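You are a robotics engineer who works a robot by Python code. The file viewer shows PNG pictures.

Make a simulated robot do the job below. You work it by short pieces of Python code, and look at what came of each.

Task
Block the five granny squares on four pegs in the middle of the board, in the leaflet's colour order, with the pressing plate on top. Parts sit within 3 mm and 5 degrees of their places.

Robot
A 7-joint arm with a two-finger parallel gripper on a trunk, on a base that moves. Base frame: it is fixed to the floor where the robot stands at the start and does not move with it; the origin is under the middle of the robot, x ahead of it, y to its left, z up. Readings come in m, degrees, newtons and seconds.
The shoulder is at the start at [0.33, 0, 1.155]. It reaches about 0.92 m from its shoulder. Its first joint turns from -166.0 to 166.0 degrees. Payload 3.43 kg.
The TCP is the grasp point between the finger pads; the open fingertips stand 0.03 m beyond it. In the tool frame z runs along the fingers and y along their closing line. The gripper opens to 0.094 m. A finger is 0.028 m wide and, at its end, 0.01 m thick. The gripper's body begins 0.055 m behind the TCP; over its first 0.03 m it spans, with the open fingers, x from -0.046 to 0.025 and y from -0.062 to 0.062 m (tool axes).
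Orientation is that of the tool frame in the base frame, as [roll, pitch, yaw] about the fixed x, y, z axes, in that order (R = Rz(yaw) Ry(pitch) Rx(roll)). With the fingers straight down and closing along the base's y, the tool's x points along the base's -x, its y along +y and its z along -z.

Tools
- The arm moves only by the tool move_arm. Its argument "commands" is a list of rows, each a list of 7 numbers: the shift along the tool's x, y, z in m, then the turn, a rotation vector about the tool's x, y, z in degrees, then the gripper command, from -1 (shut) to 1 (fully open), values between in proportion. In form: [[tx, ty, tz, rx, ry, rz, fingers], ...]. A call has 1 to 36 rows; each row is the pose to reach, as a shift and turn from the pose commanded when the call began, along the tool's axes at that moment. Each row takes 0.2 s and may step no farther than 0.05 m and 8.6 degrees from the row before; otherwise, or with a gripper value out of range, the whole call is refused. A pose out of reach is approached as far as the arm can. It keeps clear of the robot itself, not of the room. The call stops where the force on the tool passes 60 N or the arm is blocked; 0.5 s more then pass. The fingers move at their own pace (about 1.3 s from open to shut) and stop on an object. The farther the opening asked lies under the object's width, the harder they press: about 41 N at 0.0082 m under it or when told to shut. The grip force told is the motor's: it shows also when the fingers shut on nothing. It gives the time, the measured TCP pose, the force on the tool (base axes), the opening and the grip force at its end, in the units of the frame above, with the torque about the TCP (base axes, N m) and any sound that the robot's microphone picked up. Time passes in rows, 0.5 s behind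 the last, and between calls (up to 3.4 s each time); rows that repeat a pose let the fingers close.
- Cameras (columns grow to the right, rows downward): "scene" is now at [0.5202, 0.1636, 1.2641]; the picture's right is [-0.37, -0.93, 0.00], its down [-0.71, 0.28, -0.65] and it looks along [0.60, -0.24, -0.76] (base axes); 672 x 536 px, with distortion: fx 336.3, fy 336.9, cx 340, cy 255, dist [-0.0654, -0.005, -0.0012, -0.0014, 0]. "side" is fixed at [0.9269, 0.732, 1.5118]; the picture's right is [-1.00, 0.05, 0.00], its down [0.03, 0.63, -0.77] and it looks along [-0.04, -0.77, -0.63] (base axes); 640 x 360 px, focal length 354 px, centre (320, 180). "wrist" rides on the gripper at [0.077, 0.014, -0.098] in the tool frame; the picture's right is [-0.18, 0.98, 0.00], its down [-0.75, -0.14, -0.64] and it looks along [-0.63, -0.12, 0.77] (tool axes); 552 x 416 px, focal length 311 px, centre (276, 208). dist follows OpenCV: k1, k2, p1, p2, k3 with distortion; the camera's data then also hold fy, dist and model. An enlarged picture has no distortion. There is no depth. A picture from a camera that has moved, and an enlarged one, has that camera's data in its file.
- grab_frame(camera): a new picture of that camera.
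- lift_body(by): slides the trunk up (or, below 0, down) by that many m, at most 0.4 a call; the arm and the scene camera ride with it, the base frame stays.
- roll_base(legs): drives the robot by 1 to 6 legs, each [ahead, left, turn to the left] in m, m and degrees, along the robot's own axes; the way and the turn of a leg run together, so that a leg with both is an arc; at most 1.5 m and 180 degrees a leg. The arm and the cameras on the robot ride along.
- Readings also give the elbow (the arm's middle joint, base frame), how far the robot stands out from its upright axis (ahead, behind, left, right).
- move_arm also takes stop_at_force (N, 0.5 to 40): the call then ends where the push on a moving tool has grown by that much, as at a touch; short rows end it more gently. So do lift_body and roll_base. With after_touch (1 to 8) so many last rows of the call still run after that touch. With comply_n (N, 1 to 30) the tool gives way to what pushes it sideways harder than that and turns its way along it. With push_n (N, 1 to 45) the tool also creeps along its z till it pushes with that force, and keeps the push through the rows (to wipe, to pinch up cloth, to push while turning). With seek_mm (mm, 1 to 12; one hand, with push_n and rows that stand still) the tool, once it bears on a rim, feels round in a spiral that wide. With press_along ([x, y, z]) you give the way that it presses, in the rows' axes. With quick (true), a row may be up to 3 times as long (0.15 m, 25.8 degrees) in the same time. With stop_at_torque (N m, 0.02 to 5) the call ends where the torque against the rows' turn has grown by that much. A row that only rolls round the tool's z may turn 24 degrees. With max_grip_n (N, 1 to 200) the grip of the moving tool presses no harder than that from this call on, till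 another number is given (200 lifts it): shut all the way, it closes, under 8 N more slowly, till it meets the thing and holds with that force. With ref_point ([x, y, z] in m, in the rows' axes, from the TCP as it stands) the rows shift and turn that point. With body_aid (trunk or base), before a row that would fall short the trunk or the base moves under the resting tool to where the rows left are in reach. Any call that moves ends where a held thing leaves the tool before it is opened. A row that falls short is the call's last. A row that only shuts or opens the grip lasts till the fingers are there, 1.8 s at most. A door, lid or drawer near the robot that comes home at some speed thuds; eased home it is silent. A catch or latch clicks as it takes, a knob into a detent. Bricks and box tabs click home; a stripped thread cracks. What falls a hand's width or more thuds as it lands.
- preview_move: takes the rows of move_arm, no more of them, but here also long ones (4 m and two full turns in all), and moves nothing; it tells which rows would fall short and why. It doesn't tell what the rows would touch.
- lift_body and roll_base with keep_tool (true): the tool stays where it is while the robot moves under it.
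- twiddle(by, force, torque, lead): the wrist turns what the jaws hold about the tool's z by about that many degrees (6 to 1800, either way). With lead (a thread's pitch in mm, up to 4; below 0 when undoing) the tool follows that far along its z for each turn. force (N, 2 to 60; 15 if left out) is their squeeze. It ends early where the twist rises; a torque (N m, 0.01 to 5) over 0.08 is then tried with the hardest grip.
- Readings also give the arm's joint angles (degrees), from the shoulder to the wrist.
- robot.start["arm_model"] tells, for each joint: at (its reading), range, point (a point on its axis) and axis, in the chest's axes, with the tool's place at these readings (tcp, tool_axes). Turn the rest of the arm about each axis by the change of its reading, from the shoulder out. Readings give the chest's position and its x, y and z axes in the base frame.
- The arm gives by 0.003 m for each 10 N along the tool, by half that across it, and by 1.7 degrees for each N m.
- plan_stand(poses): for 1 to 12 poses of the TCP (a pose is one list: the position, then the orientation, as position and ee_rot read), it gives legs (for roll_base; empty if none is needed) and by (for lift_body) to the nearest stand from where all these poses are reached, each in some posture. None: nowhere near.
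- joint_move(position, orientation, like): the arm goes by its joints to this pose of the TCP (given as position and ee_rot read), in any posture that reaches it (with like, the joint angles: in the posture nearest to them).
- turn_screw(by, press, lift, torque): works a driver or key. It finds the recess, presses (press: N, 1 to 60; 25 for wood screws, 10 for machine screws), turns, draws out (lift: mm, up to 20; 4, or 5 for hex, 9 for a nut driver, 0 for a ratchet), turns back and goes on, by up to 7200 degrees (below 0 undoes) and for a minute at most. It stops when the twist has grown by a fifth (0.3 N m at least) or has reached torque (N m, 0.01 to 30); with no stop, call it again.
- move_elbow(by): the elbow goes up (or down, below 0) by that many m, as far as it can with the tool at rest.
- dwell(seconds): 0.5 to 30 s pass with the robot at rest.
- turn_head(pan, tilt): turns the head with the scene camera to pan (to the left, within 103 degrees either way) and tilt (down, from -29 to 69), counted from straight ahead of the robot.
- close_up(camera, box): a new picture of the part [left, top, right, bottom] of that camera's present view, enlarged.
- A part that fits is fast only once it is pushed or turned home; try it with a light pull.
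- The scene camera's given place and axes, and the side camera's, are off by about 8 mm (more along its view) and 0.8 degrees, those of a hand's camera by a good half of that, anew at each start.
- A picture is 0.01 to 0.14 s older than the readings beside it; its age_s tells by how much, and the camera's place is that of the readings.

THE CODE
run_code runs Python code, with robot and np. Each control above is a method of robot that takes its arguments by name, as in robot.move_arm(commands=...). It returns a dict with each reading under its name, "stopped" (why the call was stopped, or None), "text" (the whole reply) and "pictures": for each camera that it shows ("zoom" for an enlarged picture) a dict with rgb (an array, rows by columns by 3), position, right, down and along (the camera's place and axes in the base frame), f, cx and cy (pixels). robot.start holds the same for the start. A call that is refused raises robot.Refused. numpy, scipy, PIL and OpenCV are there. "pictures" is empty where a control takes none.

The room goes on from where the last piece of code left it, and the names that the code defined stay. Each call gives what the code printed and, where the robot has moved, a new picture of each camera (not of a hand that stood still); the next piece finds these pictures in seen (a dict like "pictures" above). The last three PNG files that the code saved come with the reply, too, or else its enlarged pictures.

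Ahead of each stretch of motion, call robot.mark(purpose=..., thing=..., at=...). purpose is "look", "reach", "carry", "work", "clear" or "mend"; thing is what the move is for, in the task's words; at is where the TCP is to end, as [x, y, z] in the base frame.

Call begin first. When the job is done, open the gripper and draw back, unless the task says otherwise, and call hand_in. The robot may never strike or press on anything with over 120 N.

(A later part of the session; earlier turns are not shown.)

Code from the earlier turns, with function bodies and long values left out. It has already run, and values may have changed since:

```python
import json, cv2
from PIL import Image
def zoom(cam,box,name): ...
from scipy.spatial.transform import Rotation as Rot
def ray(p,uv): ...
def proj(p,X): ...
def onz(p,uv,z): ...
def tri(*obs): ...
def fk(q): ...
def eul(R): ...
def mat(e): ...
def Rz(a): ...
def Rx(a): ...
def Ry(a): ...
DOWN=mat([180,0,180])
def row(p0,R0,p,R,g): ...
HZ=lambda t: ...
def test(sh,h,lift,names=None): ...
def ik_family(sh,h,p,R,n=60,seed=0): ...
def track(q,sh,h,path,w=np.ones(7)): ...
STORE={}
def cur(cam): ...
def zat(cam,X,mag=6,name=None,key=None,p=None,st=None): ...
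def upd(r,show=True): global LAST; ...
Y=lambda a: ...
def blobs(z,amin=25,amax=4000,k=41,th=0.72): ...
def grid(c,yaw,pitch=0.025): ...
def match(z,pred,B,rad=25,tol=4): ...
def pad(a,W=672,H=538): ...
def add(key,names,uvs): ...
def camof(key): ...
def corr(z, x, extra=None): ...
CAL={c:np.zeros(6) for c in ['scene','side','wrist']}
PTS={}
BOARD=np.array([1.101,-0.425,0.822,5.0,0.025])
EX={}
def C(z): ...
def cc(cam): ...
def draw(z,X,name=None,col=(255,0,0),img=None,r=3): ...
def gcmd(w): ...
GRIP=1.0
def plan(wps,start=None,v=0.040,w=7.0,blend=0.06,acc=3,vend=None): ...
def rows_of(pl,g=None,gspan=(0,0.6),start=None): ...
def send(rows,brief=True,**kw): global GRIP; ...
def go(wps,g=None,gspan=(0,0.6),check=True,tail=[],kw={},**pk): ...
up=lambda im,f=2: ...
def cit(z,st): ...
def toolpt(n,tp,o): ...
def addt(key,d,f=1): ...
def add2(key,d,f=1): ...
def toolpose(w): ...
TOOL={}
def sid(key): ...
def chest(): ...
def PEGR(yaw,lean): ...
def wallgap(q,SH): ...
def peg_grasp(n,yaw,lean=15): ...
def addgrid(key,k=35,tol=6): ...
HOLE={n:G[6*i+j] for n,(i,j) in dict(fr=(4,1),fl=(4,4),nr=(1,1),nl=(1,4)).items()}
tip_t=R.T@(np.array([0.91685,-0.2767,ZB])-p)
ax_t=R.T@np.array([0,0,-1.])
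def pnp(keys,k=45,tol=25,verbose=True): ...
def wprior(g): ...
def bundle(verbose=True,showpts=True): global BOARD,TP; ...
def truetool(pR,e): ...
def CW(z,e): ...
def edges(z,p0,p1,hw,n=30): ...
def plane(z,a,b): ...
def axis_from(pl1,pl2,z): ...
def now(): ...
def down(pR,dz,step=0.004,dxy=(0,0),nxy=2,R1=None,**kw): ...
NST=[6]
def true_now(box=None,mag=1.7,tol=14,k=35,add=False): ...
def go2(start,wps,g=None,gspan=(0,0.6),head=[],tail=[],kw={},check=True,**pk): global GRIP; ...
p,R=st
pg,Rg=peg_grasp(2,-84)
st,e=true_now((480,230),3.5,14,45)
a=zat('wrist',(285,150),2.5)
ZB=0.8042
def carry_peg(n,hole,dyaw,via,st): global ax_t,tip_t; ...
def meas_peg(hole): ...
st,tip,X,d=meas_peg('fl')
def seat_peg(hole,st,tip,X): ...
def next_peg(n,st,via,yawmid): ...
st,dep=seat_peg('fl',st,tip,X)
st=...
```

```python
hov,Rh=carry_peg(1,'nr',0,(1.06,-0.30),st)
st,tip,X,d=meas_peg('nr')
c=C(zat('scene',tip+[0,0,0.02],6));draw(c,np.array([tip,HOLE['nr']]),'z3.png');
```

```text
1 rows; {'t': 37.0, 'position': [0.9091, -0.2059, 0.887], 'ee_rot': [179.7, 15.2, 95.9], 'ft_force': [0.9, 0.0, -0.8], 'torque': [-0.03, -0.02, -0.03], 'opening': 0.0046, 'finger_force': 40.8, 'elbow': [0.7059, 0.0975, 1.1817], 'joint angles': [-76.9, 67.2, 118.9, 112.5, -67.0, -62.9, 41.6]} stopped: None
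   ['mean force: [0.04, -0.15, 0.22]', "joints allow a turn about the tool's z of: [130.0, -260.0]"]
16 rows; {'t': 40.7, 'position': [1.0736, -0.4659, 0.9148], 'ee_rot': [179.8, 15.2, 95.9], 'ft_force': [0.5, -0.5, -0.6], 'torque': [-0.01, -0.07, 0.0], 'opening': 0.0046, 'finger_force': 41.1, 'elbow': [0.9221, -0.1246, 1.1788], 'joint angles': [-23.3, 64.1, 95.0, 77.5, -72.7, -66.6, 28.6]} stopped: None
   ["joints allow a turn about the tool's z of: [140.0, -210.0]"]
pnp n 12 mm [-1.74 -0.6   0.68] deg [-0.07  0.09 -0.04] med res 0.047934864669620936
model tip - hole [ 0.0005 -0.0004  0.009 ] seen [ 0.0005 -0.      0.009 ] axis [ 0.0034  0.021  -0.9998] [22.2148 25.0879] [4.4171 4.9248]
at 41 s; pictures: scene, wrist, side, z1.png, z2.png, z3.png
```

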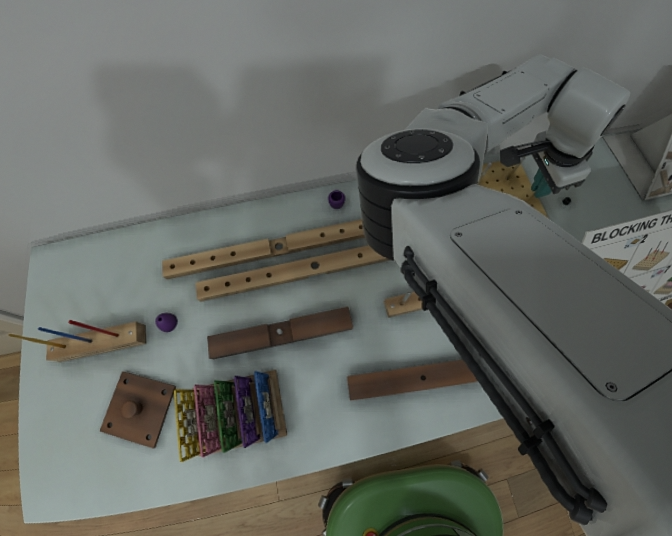

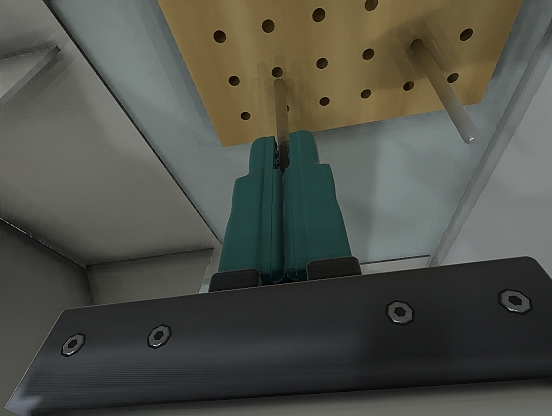

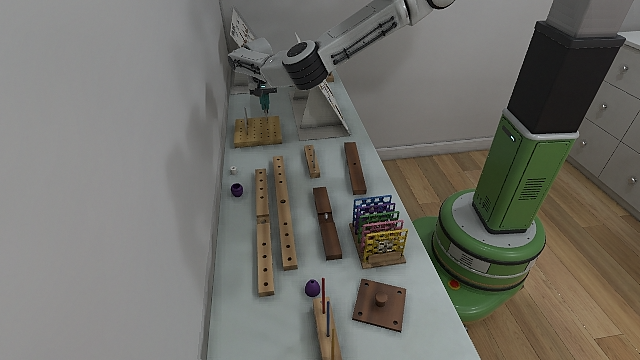

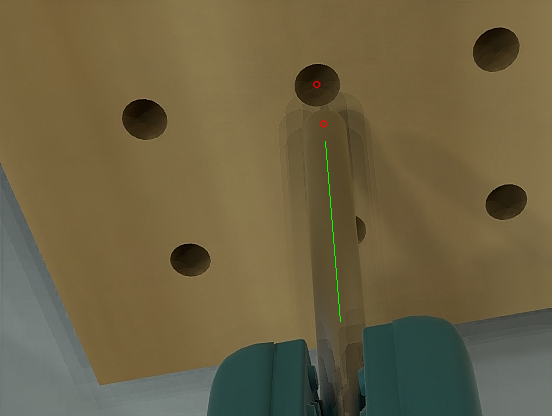

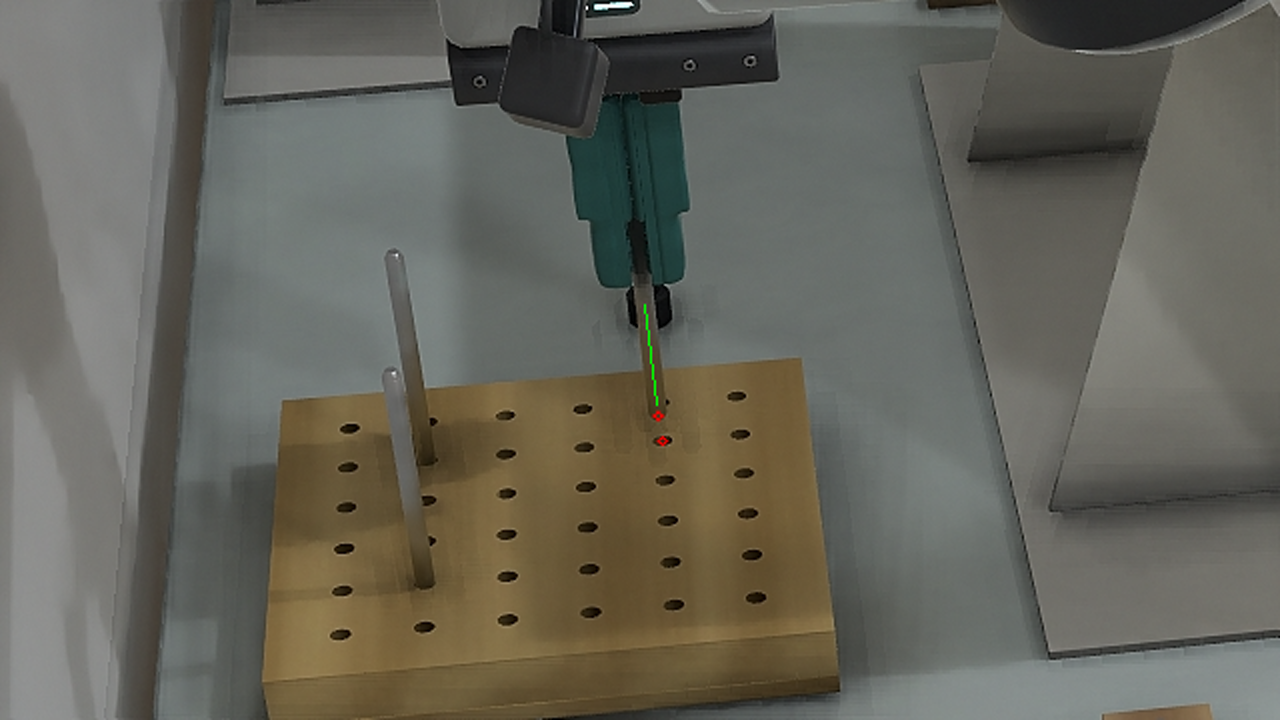

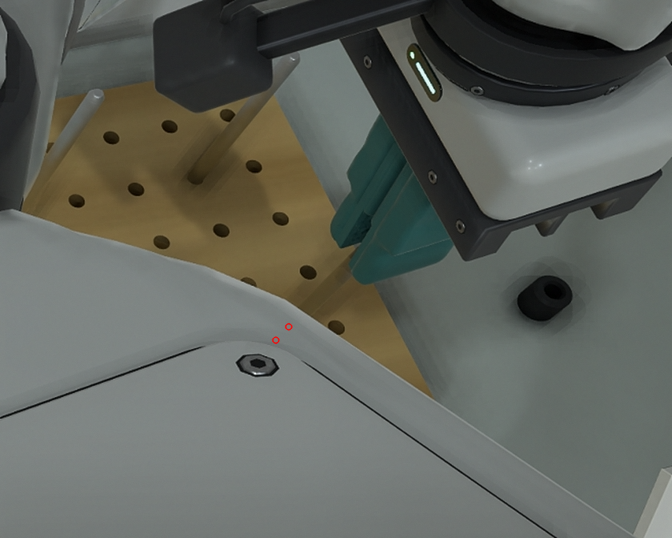

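```python
st,dep=seat_peg('nr',st,tip,tip)
if dep>0.0145: st=next_peg(0,st,(1.04,-0.30),-84)
```

```text
8 rows; {'t': 42.9, 'position': [1.0737, -0.4654, 0.892], 'ee_rot': [179.9, 15.3, 95.8], 'ft_force': [-0.4, -0.5, 2.4], 'torque': [-0.05, 0.08, 0.01], 'opening': 0.0046, 'finger_force': 40.7, 'elbow': [0.9137, -0.1266, 1.1659], 'joint angles': [-22.8, 62.4, 96.2, 74.6, -72.2, -64.1, 30.4]} stopped: stopped in row 8: the force on the tool changed by as much as was asked; the commanded pose now lies on the row's line, as far along as the tool got
   ["joints allow a turn about the tool's z of: [140.0, -220.0]", "stopped in row 8: the force on the tool changed by as much as was asked; the commanded pose now lies on the row's line, as far along as the tool got"]
pnp n 11 mm [-0.91 -0.34  0.58] deg [-0.05 -0.07 -0.08] med res 0.04313855696798896
depth in hole 0.015401867007570735
1 rows; {'t': 43.7, 'position': [1.0751, -0.4639, 0.891], 'ee_rot': [180.0, 15.1, 95.9], 'ft_force': [0.0, -0.4, -0.4], 'torque': [0.0, 0.0, 0.0], 'opening': 0.0236, 'finger_force': 0.0, 'elbow': [0.9176, -0.1285, 1.1689], 'joint angles': [-22.8, 62.4, 96.2, 74.5, -72.2, -64.3, 30.5]} stopped: None
   ['mean force: [-0.5, -0.85, 0.85]', "joints allow a turn about the tool's z of: [140.0, -220.0]"]
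17 rows; {'t': 47.5, 'position': [0.9035, -0.1704, 0.8885], 'ee_rot': [179.9, 15.0, 95.8], 'ft_force': [0.6, -0.4, -0.3], 'torque': [0.02, -0.01, 0.02], 'opening': 0.0236, 'finger_force': 0.1, 'elbow': [0.6796, 0.1114, 1.1839], 'joint angles': [-82.2, 67.9, 119.0, 111.4, -69.3, -63.3, 48.7]} stopped: None
   ["joints allow a turn about the tool's z of: [130.0, -260.0]"]
pnp n 6 mm [-0.16 -0.18 -0.21] deg [-0.17  0.05 -0.17] med res 0.085458436729553
[-0.0009  0.0022 -0.    ] [-0.1375  0.0177 -0.3278]
at 48 s; pictures: scene, wrist, side, z1.png, z2.png
```

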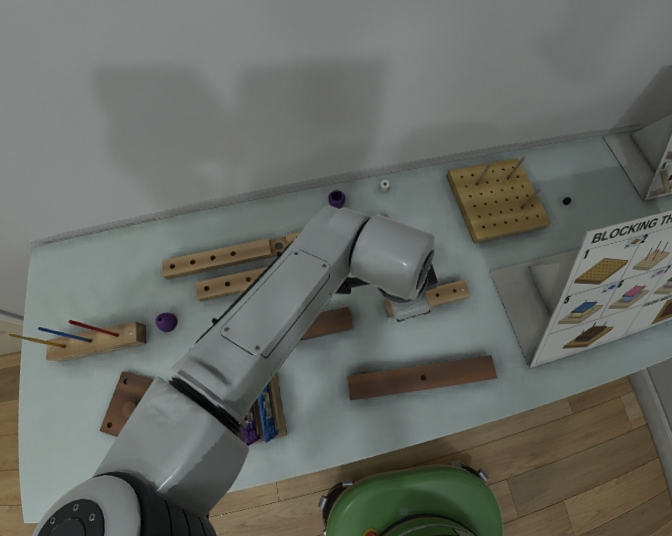

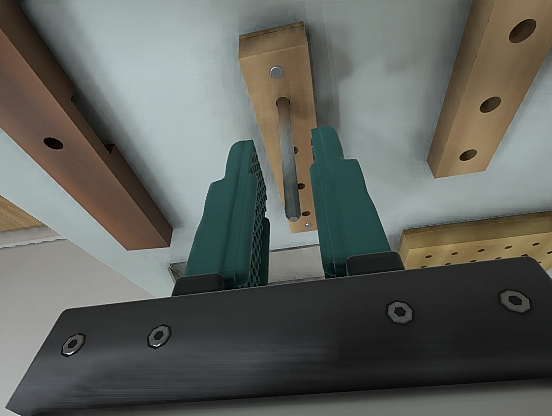

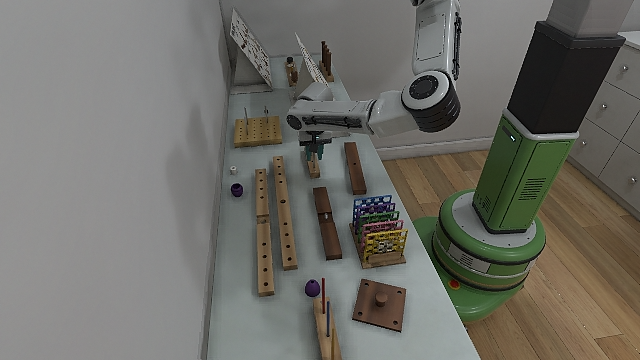

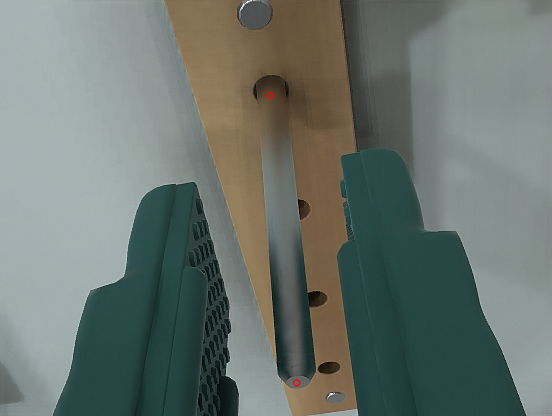

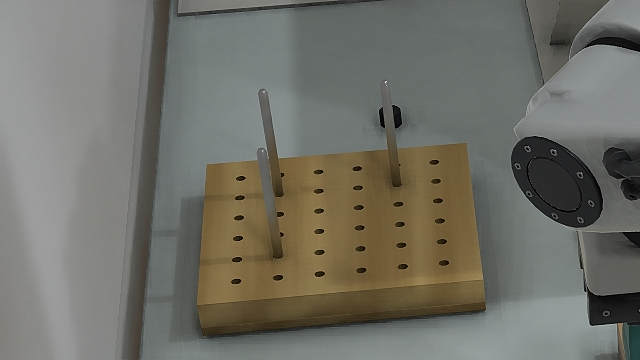

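```python
st=(st[0]+np.array([0,-0.0008,0]),st[1])
hov,Rh=carry_peg(0,'nl',0,(1.04,-0.30),st)
st,tip,X,d=meas_peg('nl')
c=C(zat('scene',tip+[0,0,0.02],6));draw(c,np.array([tip,HOLE['nl']]),'z3.png');
```

```text
1 rows; {'t': 48.3, 'position': [0.9051, -0.1696, 0.8886], 'ee_rot': [179.9, 15.0, 95.8], 'ft_force': [0.5, 0.1, -0.7], 'torque': [0.04, -0.05, 0.01], 'opening': 0.0047, 'finger_force': 41.1, 'elbow': [0.6775, 0.1095, 1.1841], 'joint angles': [-82.2, 68.0, 118.9, 111.5, -69.3, -63.3, 48.7]} stopped: None
   ['mean force: [0.18, -0.19, 0.02]', "joints allow a turn about the tool's z of: [130.0, -260.0]"]
14 rows; {'t': 51.4, 'position': [1.0688, -0.3901, 0.9163], 'ee_rot': [-180.0, 15.1, 95.8], 'ft_force': [0.8, 0.8, -0.7], 'torque': [-0.02, -0.01, -0.01], 'opening': 0.0047, 'finger_force': 41.0, 'elbow': [0.8894, -0.0592, 1.1721], 'joint angles': [-35.3, 63.6, 97.3, 84.3, -72.5, -68.2, 33.6]} stopped: None
   ["joints allow a turn about the tool's z of: [140.0, -230.0]"]
pnp n 21 mm [-0.81 -0.36  0.44] deg [-0.05 -0.02 -0.06] med res 0.05243652580620051
model tip - hole [ 0.0019 -0.0002  0.0089] seen [ 0.0019 -0.0007  0.0089] axis [ 0.0018  0.0059 -1.    ] [21.9243 24.6366] [4.7817 5.1267]
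at 51 s; pictures: scene, wrist, side, z1.png, z2.png, z3.png
```

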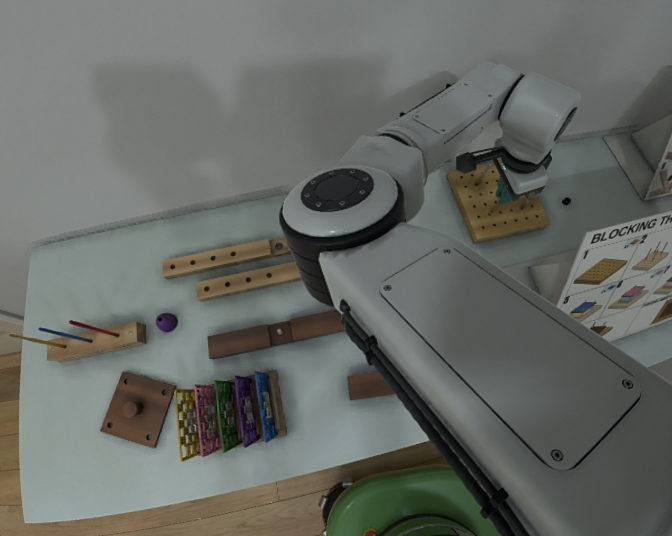

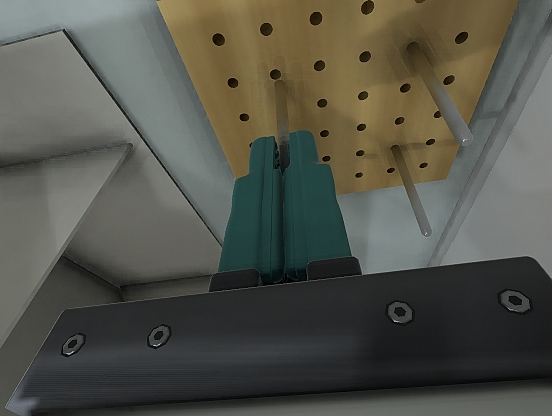

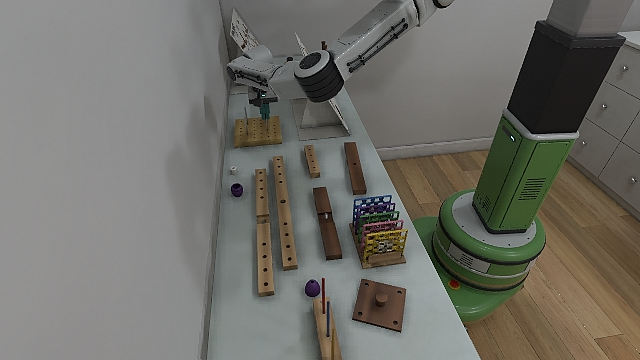

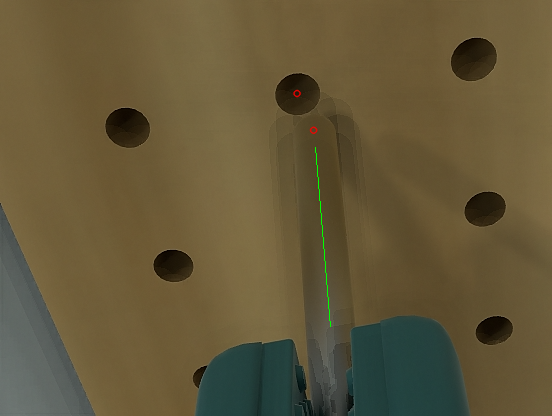

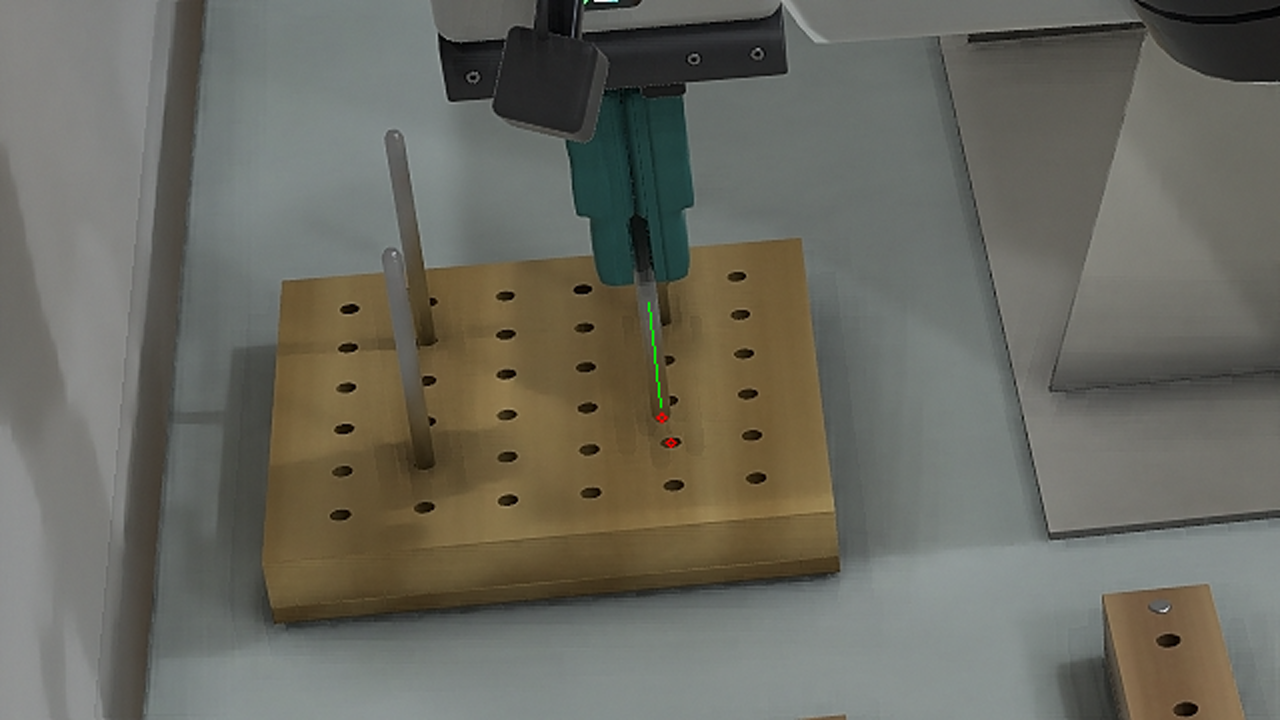

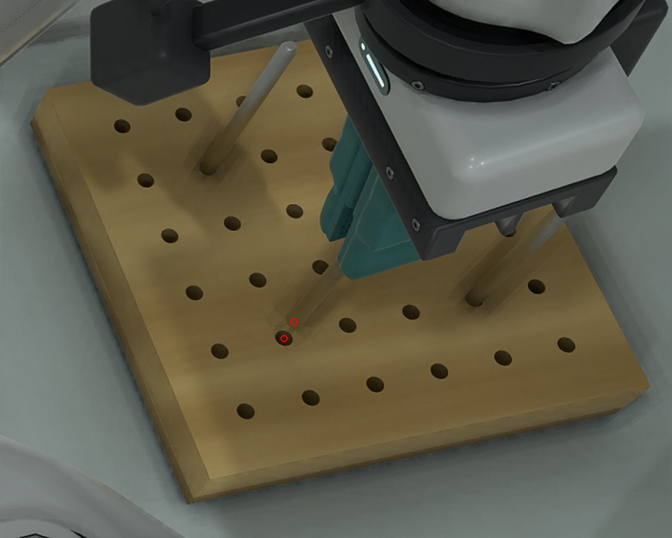

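```python
st,dep=seat_peg('nl',st,tip,(tip+X)/2)
a=zat('scene',[0.755,0.14,0.89],5,key='s20_rack');b=zat('side',[0.755,0.14,0.88],5.5,key='d20_rack')
Image.fromarray(up(a['rgb'])).save('z1.png');Image.fromarray(up(b['rgb'])).save('z2.png');Image.fromarray(up(STORE['s0_rack']['rgb'])).save('z3.png')
```

```text
8 rows; {'t': 53.7, 'position': [1.066, -0.3903, 0.8922], 'ee_rot': [179.8, 15.4, 95.8], 'ft_force': [0.4, -2.1, 1.7], 'torque': [-0.12, 0.01, -0.03], 'opening': 0.0047, 'finger_force': 40.4, 'elbow': [0.8848, -0.0655, 1.1617], 'joint angles': [-35.4, 61.3, 98.1, 82.2, -70.8, -66.4, 35.1]} stopped: stopped in row 8: the force on the tool changed by as much as was asked; the commanded pose now lies on the row's line, as far along as the tool got
   ["joints allow a turn about the tool's z of: [140.0, -230.0]", "stopped in row 8: the force on the tool changed by as much as was asked; the commanded pose now lies on the row's line, as far along as the tool got"]
pnp n 19 mm [-1.51 -0.82 -0.32] deg [-0.12 -0.    0.07] med res 0.052449080577559926
depth in hole 0.015182149807758116
at 54 s; pictures: scene, wrist, side, z1.png, z2.png, z3.png
```

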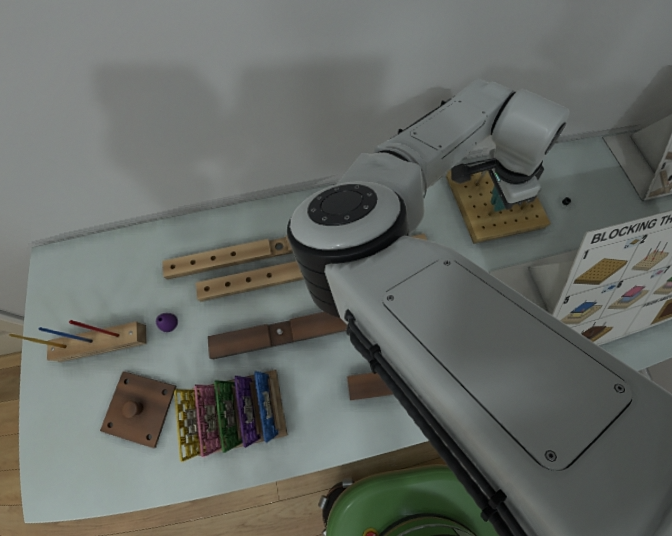

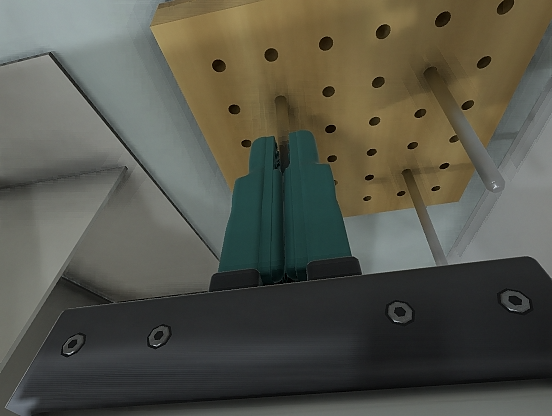

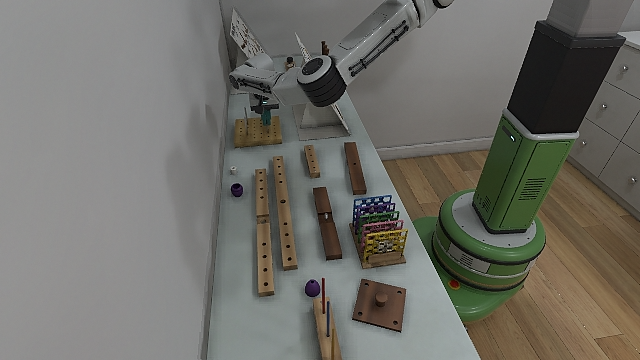

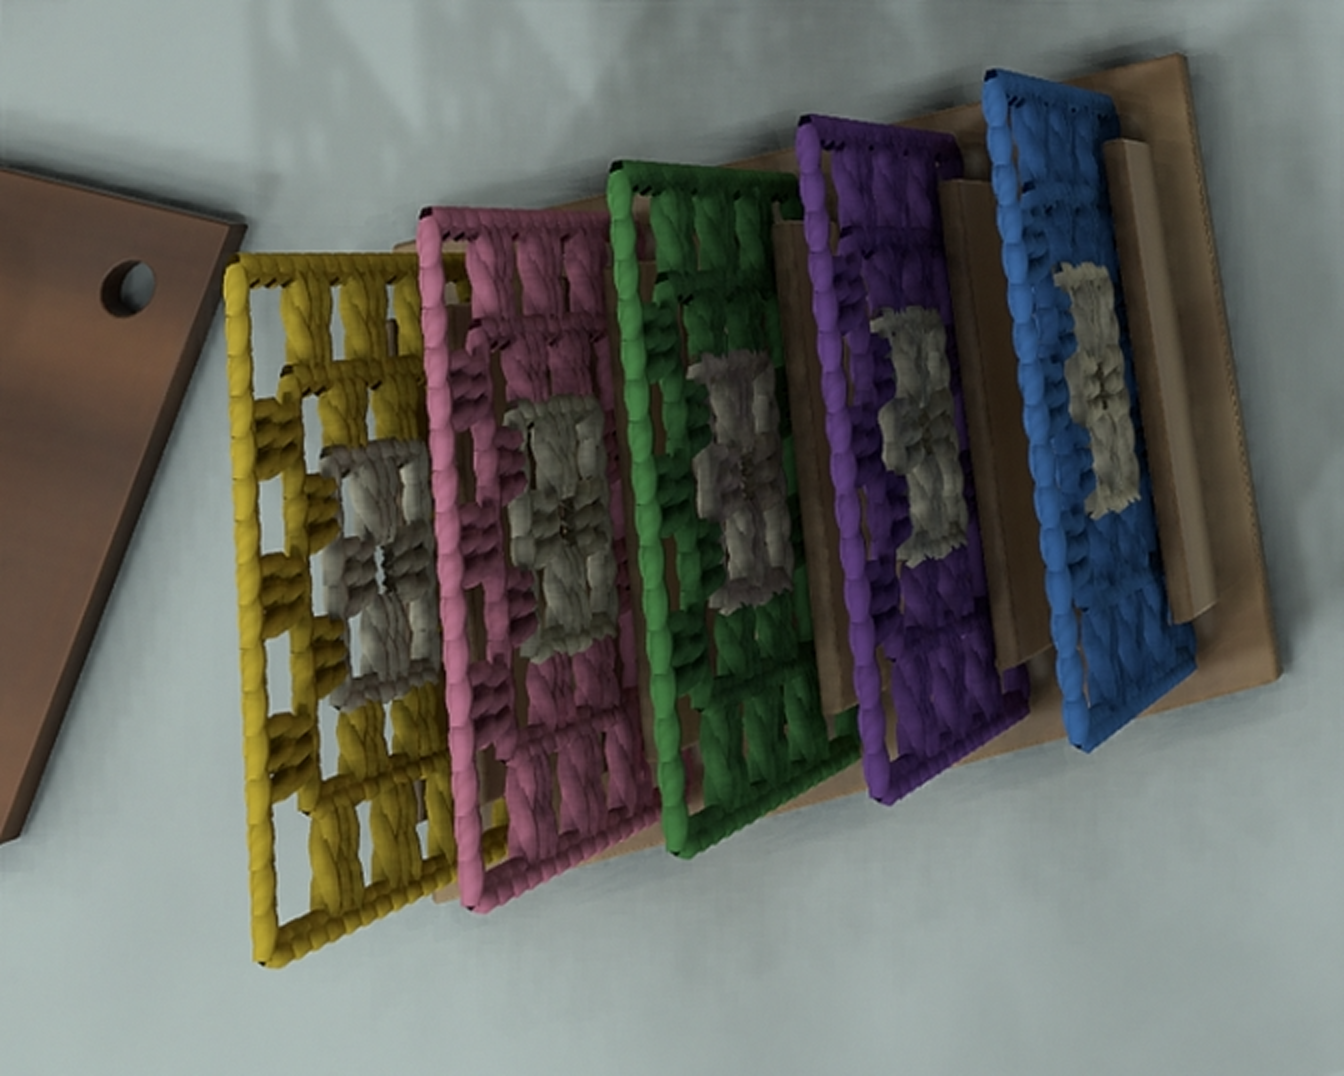

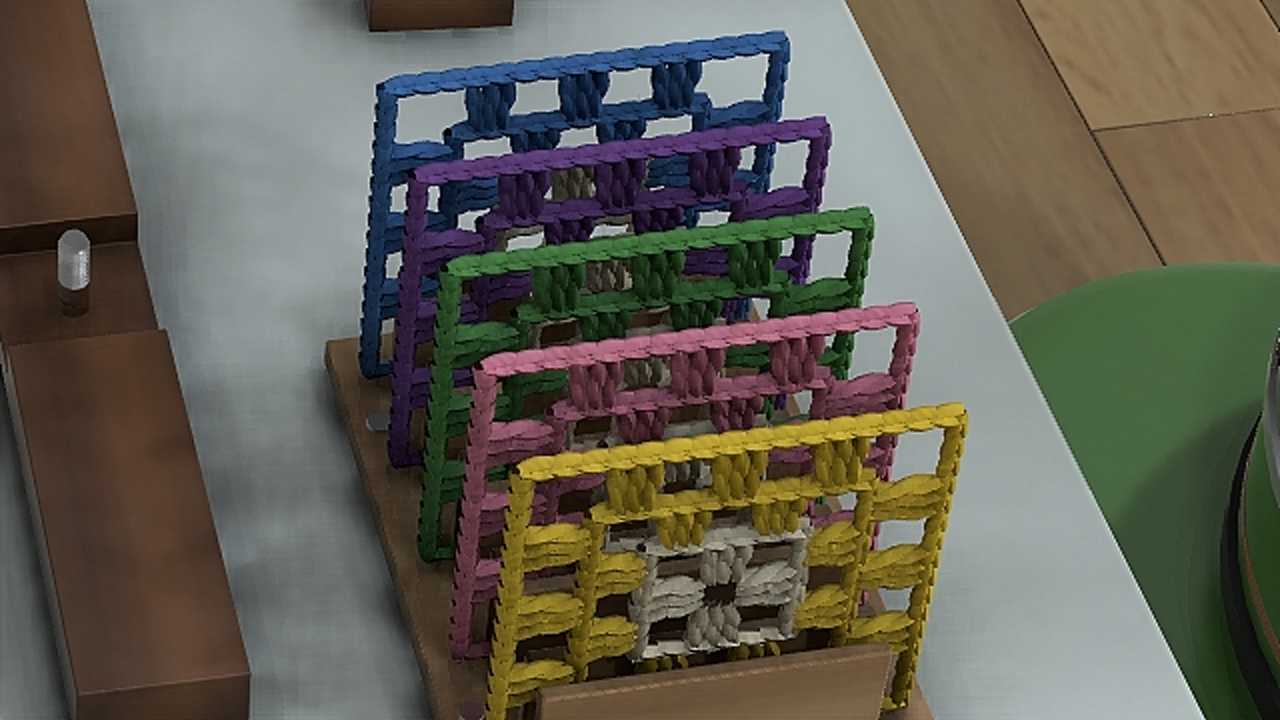

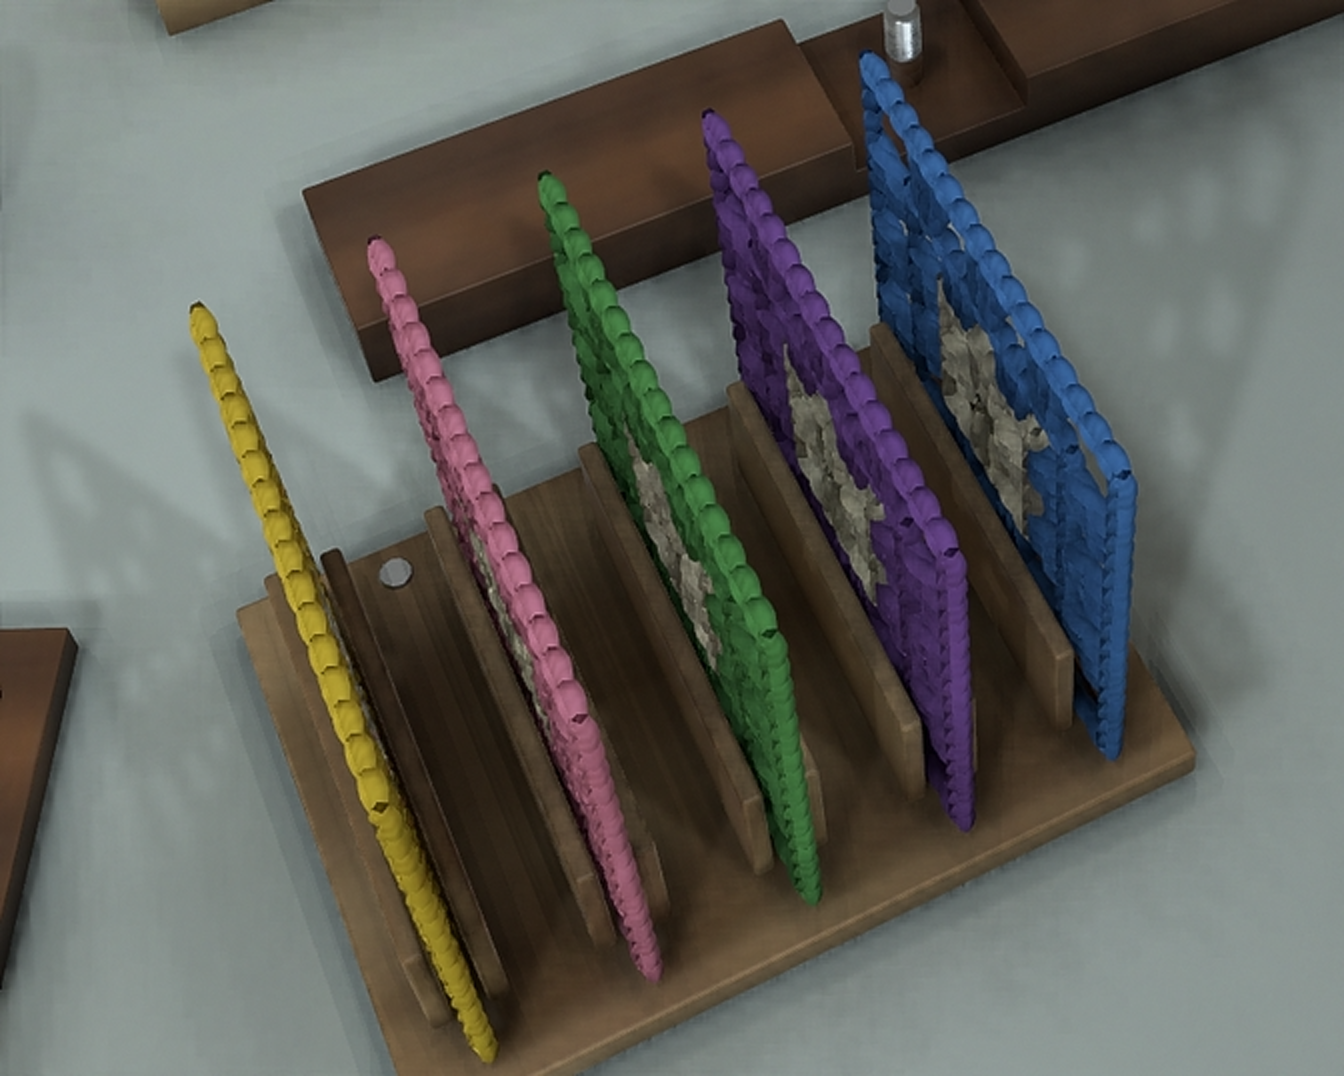

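```python
h=lambda uv:((np.array(uv,float)+0.5)/2-0.5)
cols=['yellow','pink','green','purple','blue']
s0=corr(STORE['s0_rack'],CAL['scene'],EX['s0']);s2=C(STORE['s20_rack']);dd_=C(STORE['d20_rack'])
far=dict(s0=[(197,306),(374,240),(544,176),(708,113),(865,55)],s2=[(234,262),(426,212),(617,166),(805,120),(991,75)],d=[(516,464),(479,362),(445,265),(412,172),(381,83)])
near=dict(s0=[(379,806),(580,718),(769,634),(951,552),(1124,474)],s2=[(261,964),(470,909),(675,855),(878,801),(1078,747)],d=[(964,407),(915,306),(869,211),(826,120),(785,35)])
SQ={}
for i,c in enumerate(cols):
    F,ef=tri((s0,h(far['s0'][i])),(s2,h(far['s2'][i])),(dd_,h(far['d'][i])));N,en=tri((s0,h(near['s0'][i])),(s2,h(near['s2'][i])),(dd_,h(near['d'][i])))
    SQ[c]=(F,N);print(c,F,N,'mid',(F+N)/2,'len',np.linalg.norm(F-N).round(4),'yaw',np.degrees(np.arctan2(*(F-N)[1::-1])).round(2),ef,en)
print('blue near bottom',tri((s0,h((1112,755))),(s2,h((1190,665)))))
print('purple near bottom',tri((s0,h((964,826))),(s2,h((1024,712)))))
def rectify(z,O,ex,ey,ur,vr,res=0.00015):
    u=np.arange(ur[0],ur[1],res);v=np.arange(vr[0],vr[1],res);U,V=np.meshgrid(u,v)
    X=O+U.reshape(-1,1)*ex+V.reshape(-1,1)*ey;uv=proj(z,X).astype(np.float32)
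    im=cv2.remap(z['rgb'],uv[:,0].reshape(U.shape),uv[:,1].reshape(U.shape),cv2.INTER_CUBIC)
    return np.ascontiguousarray(im),lambda a,b:(int(round((a-ur[0])/res)),int(round((b-vr[0])/res)))
F,N=SQ['yellow'];ex=(N-F)/np.linalg.norm(N-F);O=(F+N)/2-[0,0,0.0465]
im,px=rectify(C(STORE['d0_rack']),O,ex,np.array([0,0,-1.]),(-.06,.06),(-.06,.06))
for a in(-.0375,.0375):
    for b in(-.0375,.0375): cv2.circle(im,px(a,b),20,(255,0,0),1)
cv2.rectangle(im,px(-.05,-.05),px(.05,.05),(0,0,255),1)
Image.fromarray(im).save('z1.png')
```

```text
yellow [0.8005 0.2006 0.9078] [0.704  0.191  0.9082] mid [0.7522 0.1958 0.908 ] len 0.097 yaw 5.68 [0.0002, 0.0, 0.0002] [0.0001, 0.0002, 0.0002]
pink [0.8039 0.171  0.9074] [0.7071 0.161  0.908 ] mid [0.7555 0.166  0.9077] len 0.0973 yaw 5.89 [0.0004, 0.0003, 0.0002] [0.0001, 0.0002, 0.0003]
green [0.8069 0.1412 0.9072] [0.7102 0.1313 0.9079] mid [0.7585 0.1362 0.9075] len 0.0973 yaw 5.87 [0.0003, 0.0002, 0.0002] [0.0001, 0.0003, 0.0004]
purple [0.8101 0.1114 0.9072] [0.7133 0.1014 0.908 ] mid [0.7617 0.1064 0.9076] len 0.0974 yaw 5.89 [0.0002, 0.0002, 0.0001] [0.0001, 0.0003, 0.0004]
blue [0.8131 0.0815 0.9072] [0.7165 0.0716 0.9079] mid [0.7648 0.0766 0.9076] len 0.0972 yaw 5.86 [0.0004, 0.0002, 0.0003] [0.0001, 0.0003, 0.0003]
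blue near bottom (array([0.7159, 0.0713, 0.8101]), [0.0001, 0.0001])
purple near bottom (array([0.7125, 0.1012, 0.8105]), [0.0002, 0.0002])
at 54 s; pictures: z1.png
```

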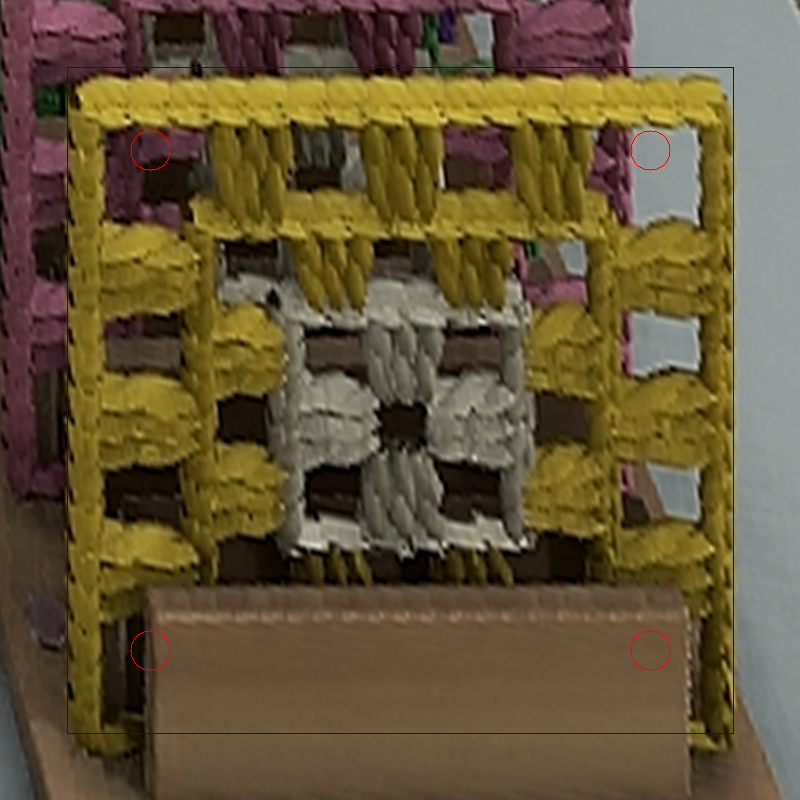

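```python
SH=chest()
def lowest(q,SH):
    p,R,pts,axs=fk(q);w=pts[5]+SH;a=axs[5];out=[]
    for t,r in [(-0.098,0.032),(-0.08,0.045),(0.045,0.047)]:
        c=w+a*t;out.append(c[2]-r*np.sqrt(1-a[2]**2))
    return np.round(out,3)
BY=BOARD[3]
def place_pose(tilt,zc,head=0,dist=0.058):
    # square centre at height zc over the board's middle; TCP dist from the centre
    Rs=Rz(BY)@Rx(-(90-tilt))@DOWN
    c=np.array([BOARD[0],BOARD[1],zc]);grip=c-Rs[:,2]*0.04
    R=Rs@Ry(head)
    return grip-R[:,2]*(dist-0.04),R
for head in (0,-30):
    p,R=place_pose(12,0.838,head);print('head',head,p,R[:,2])
    sol=ik_family(SH,0,p,R,n=70)
    sol.sort(key=lambda s:(s[0][5]>0,s[0][2]))
    for q,el in sol:
        if q[1]>0: print(np.round(q),np.round(el,2),lowest(q,SH))
```

```text
head 0 [ 1.1022 -0.3705  0.8501] [ 0.0918 -0.9738 -0.2079]
[  21.   63. -141.   64.   44. -107.   70.] [ 0.9  -0.31  1.15] [0.83  0.824 0.863]
[  29.   49. -119.   57.   13. -112.   54.] [ 0.85 -0.32  1.09] [0.811 0.81  0.88 ]
[  22.   29.  -66.   45.  -39. -101.   33.] [ 0.79 -0.26  1.03] [0.794 0.801 0.903]
[ 19.  27. -57.  44. -46. -99.  31.] [ 0.79 -0.25  1.02] [0.793 0.801 0.905]
[ 18.  27. -55.  44. -46. -98.  31.] [ 0.79 -0.25  1.02] [0.793 0.801 0.905]
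[  1.  23. -17.  41. -69. -90.  27.] [ 0.78 -0.21  1.02] [0.792 0.801 0.909]
[ -1.  23. -13.  41. -71. -89.  27.] [ 0.78 -0.21  1.02] [0.791 0.801 0.909]
[-24.  25.  36.  40. -99. -78.  26.] [ 0.78 -0.16  1.02] [0.791 0.801 0.91 ]
[ -35.   31.   68.   42. -121.  -70.   28.] [ 0.79 -0.13  1.03] [0.792 0.801 0.907]
[ -40.   38.   91.   45. -142.  -63.   33.] [ 0.8  -0.1   1.05] [0.794 0.801 0.903]
[-37.  56. 132.  57. 164. -52.  56.] [ 0.85 -0.06  1.12] [0.812 0.811 0.878]
[-37.  57. 132.  57. 164. -52.  56.] [ 0.85 -0.06  1.12] [0.812 0.811 0.878]
[-37.  57. 132.  58. 164. -52.  56.] [ 0.85 -0.06  1.12] [0.812 0.811 0.878]
[-37.  57. 133.  58. 163. -52.  56.] [ 0.85 -0.06  1.12] [0.813 0.812 0.877]
[-36.  58. 135.  58. 160. -52.  58.] [ 0.86 -0.06  1.12] [0.815 0.813 0.876]
[-34.  61. 140.  61. 150. -53.  63.] [ 0.87 -0.07  1.14] [0.821 0.817 0.87 ]
[-33.  62. 142.  61. 147. -53.  65.] [ 0.88 -0.07  1.14] [0.823 0.818 0.869]
[-30.  65. 147.  63. 139. -55.  69.] [ 0.89 -0.07  1.16] [0.829 0.823 0.864]
[  23.   59. -112.   49. -164.  108. -136.] [ 0.9  -0.31  1.14] [0.939 0.917 0.828]
[  25.   27.  -50.   66.  124.  102. -171.] [ 0.78 -0.28  1.02] [0.979 0.959 0.837]
[ -44.   42.   85.   65.   52.   58. -170.] [ 0.8  -0.07  1.07] [0.978 0.957 0.837]
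[ -40.   52.  100.   60.   27.   53. -157.] [ 0.84 -0.06  1.11] [0.967 0.945 0.832]
[ -32.   61.  117.   53.   -4.   54. -142.] [ 0.89 -0.08  1.15] [0.948 0.925 0.828]
[ -32.   62.  118.   52.   -4.   55. -141.] [ 0.89 -0.08  1.15] [0.947 0.925 0.828]
[ -23.   67.  138.   46.  -33.   61. -130.] [ 0.91 -0.11  1.17] [0.93  0.908 0.828]
head -30 [ 1.0935 -0.3737  0.8496] [ 0.5773 -0.7964 -0.1801]
[  53.   46. -130.   74.  -25.  -97.   48.] [ 0.77 -0.4   1.07] [0.793 0.797 0.887]
[  66.   23. -104.   69.  -59.  -78.   30.] [ 0.69 -0.33  1.  ] [0.784 0.795 0.907]
[ 66.  11. -84.  67. -76. -66.  25.] [ 0.66 -0.28  0.98] [0.783 0.796 0.911]
[ 53.   6. -62.  67. -84. -59.  24.] [ 0.66 -0.24  0.97] [0.783 0.796 0.912]
[ 31.   4. -35.  67. -89. -56.  23.] [ 0.66 -0.23  0.97] [0.783 0.796 0.913]
[ 14.   3. -16.  67. -90. -55.  23.] [ 0.66 -0.22  0.97] [0.783 0.796 0.913]
[-46.   4.  49.  67. -97. -51.  24.] [ 0.66 -0.2   0.97] [0.783 0.796 0.912]
[ -60.    6.   67.   67. -101.  -48.   24.] [ 0.66 -0.19  0.98] [0.783 0.796 0.912]
[ -67.   10.   80.   67. -107.  -44.   25.] [ 0.66 -0.17  0.98] [0.784 0.795 0.911]
[ -69.   11.   86.   68. -110.  -42.   26.] [ 0.66 -0.16  0.98] [0.784 0.795 0.91 ]
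[ -70.   24.  108.   71. -141.  -28.   39.] [ 0.68 -0.1   1.  ] [0.788 0.795 0.897]
[ -69.   25.  109.   72. -144.  -27.   41.] [ 0.68 -0.1   1.  ] [0.789 0.795 0.895]
[-64.  38. 123.  83. 162. -16.  80.] [ 0.72 -0.04  1.04] [0.83  0.822 0.853]
[-62.  42. 125.  87. 145. -15.  94.] [ 0.74 -0.03  1.05] [0.852 0.839 0.841]
[-46.  60. 135.  92.  92. -32. 126.] [ 0.83 -0.02  1.13] [0.907 0.887 0.823]
[  26.   70. -141.   76. -163.   99. -116.] [ 0.91 -0.35  1.19] [0.91  0.889 0.823]
[  70.   27.  -99.   90.  126.   82. -171.] [ 0.69 -0.36  1.01] [0.977 0.957 0.833]
[  70.   26.  -99.   90.  126.   81. -171.] [ 0.69 -0.36  1.01] [0.977 0.957 0.834]
[-76.  21. 101.  92.  86.  30. 172.] [ 0.67 -0.1   0.99] [0.97  0.949 0.829]
[ -57.   47.  111.   80.    2.   18. -130.] [ 0.77 -0.02  1.08] [0.934 0.912 0.821]
[ -54.   49.  113.   77.  -10.   20. -121.] [ 0.79 -0.02  1.09] [0.919 0.898 0.822]
[ -49.   54.  119.   73.  -31.   25. -106.] [ 0.81 -0.02  1.11] [0.893 0.874 0.826]
[ -48.   55.  121.   72.  -36.   27. -103.] [ 0.82 -0.02  1.11] [0.887 0.869 0.827]
[-41.  61. 132.  69. -59.  36. -92.] [ 0.85 -0.04  1.14] [0.867 0.852 0.834]
at 54 s; pictures: none, as the robot has not moved
```

```python
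a=C(zat('scene',[1.09,-0.17,0.82],3));b=C(zat('side',[1.09,-0.17,0.82],3.5))
Image.fromarray(a['rgb']).save('z1.png');Image.fromarray(up(b['rgb'])).save('z2.png')
c=zat('scene',(605,300),6);Image.fromarray(up(c['rgb'])).save('z3.png')
```

```text
at 54 s; pictures: z1.png, z2.png, z3.png
```

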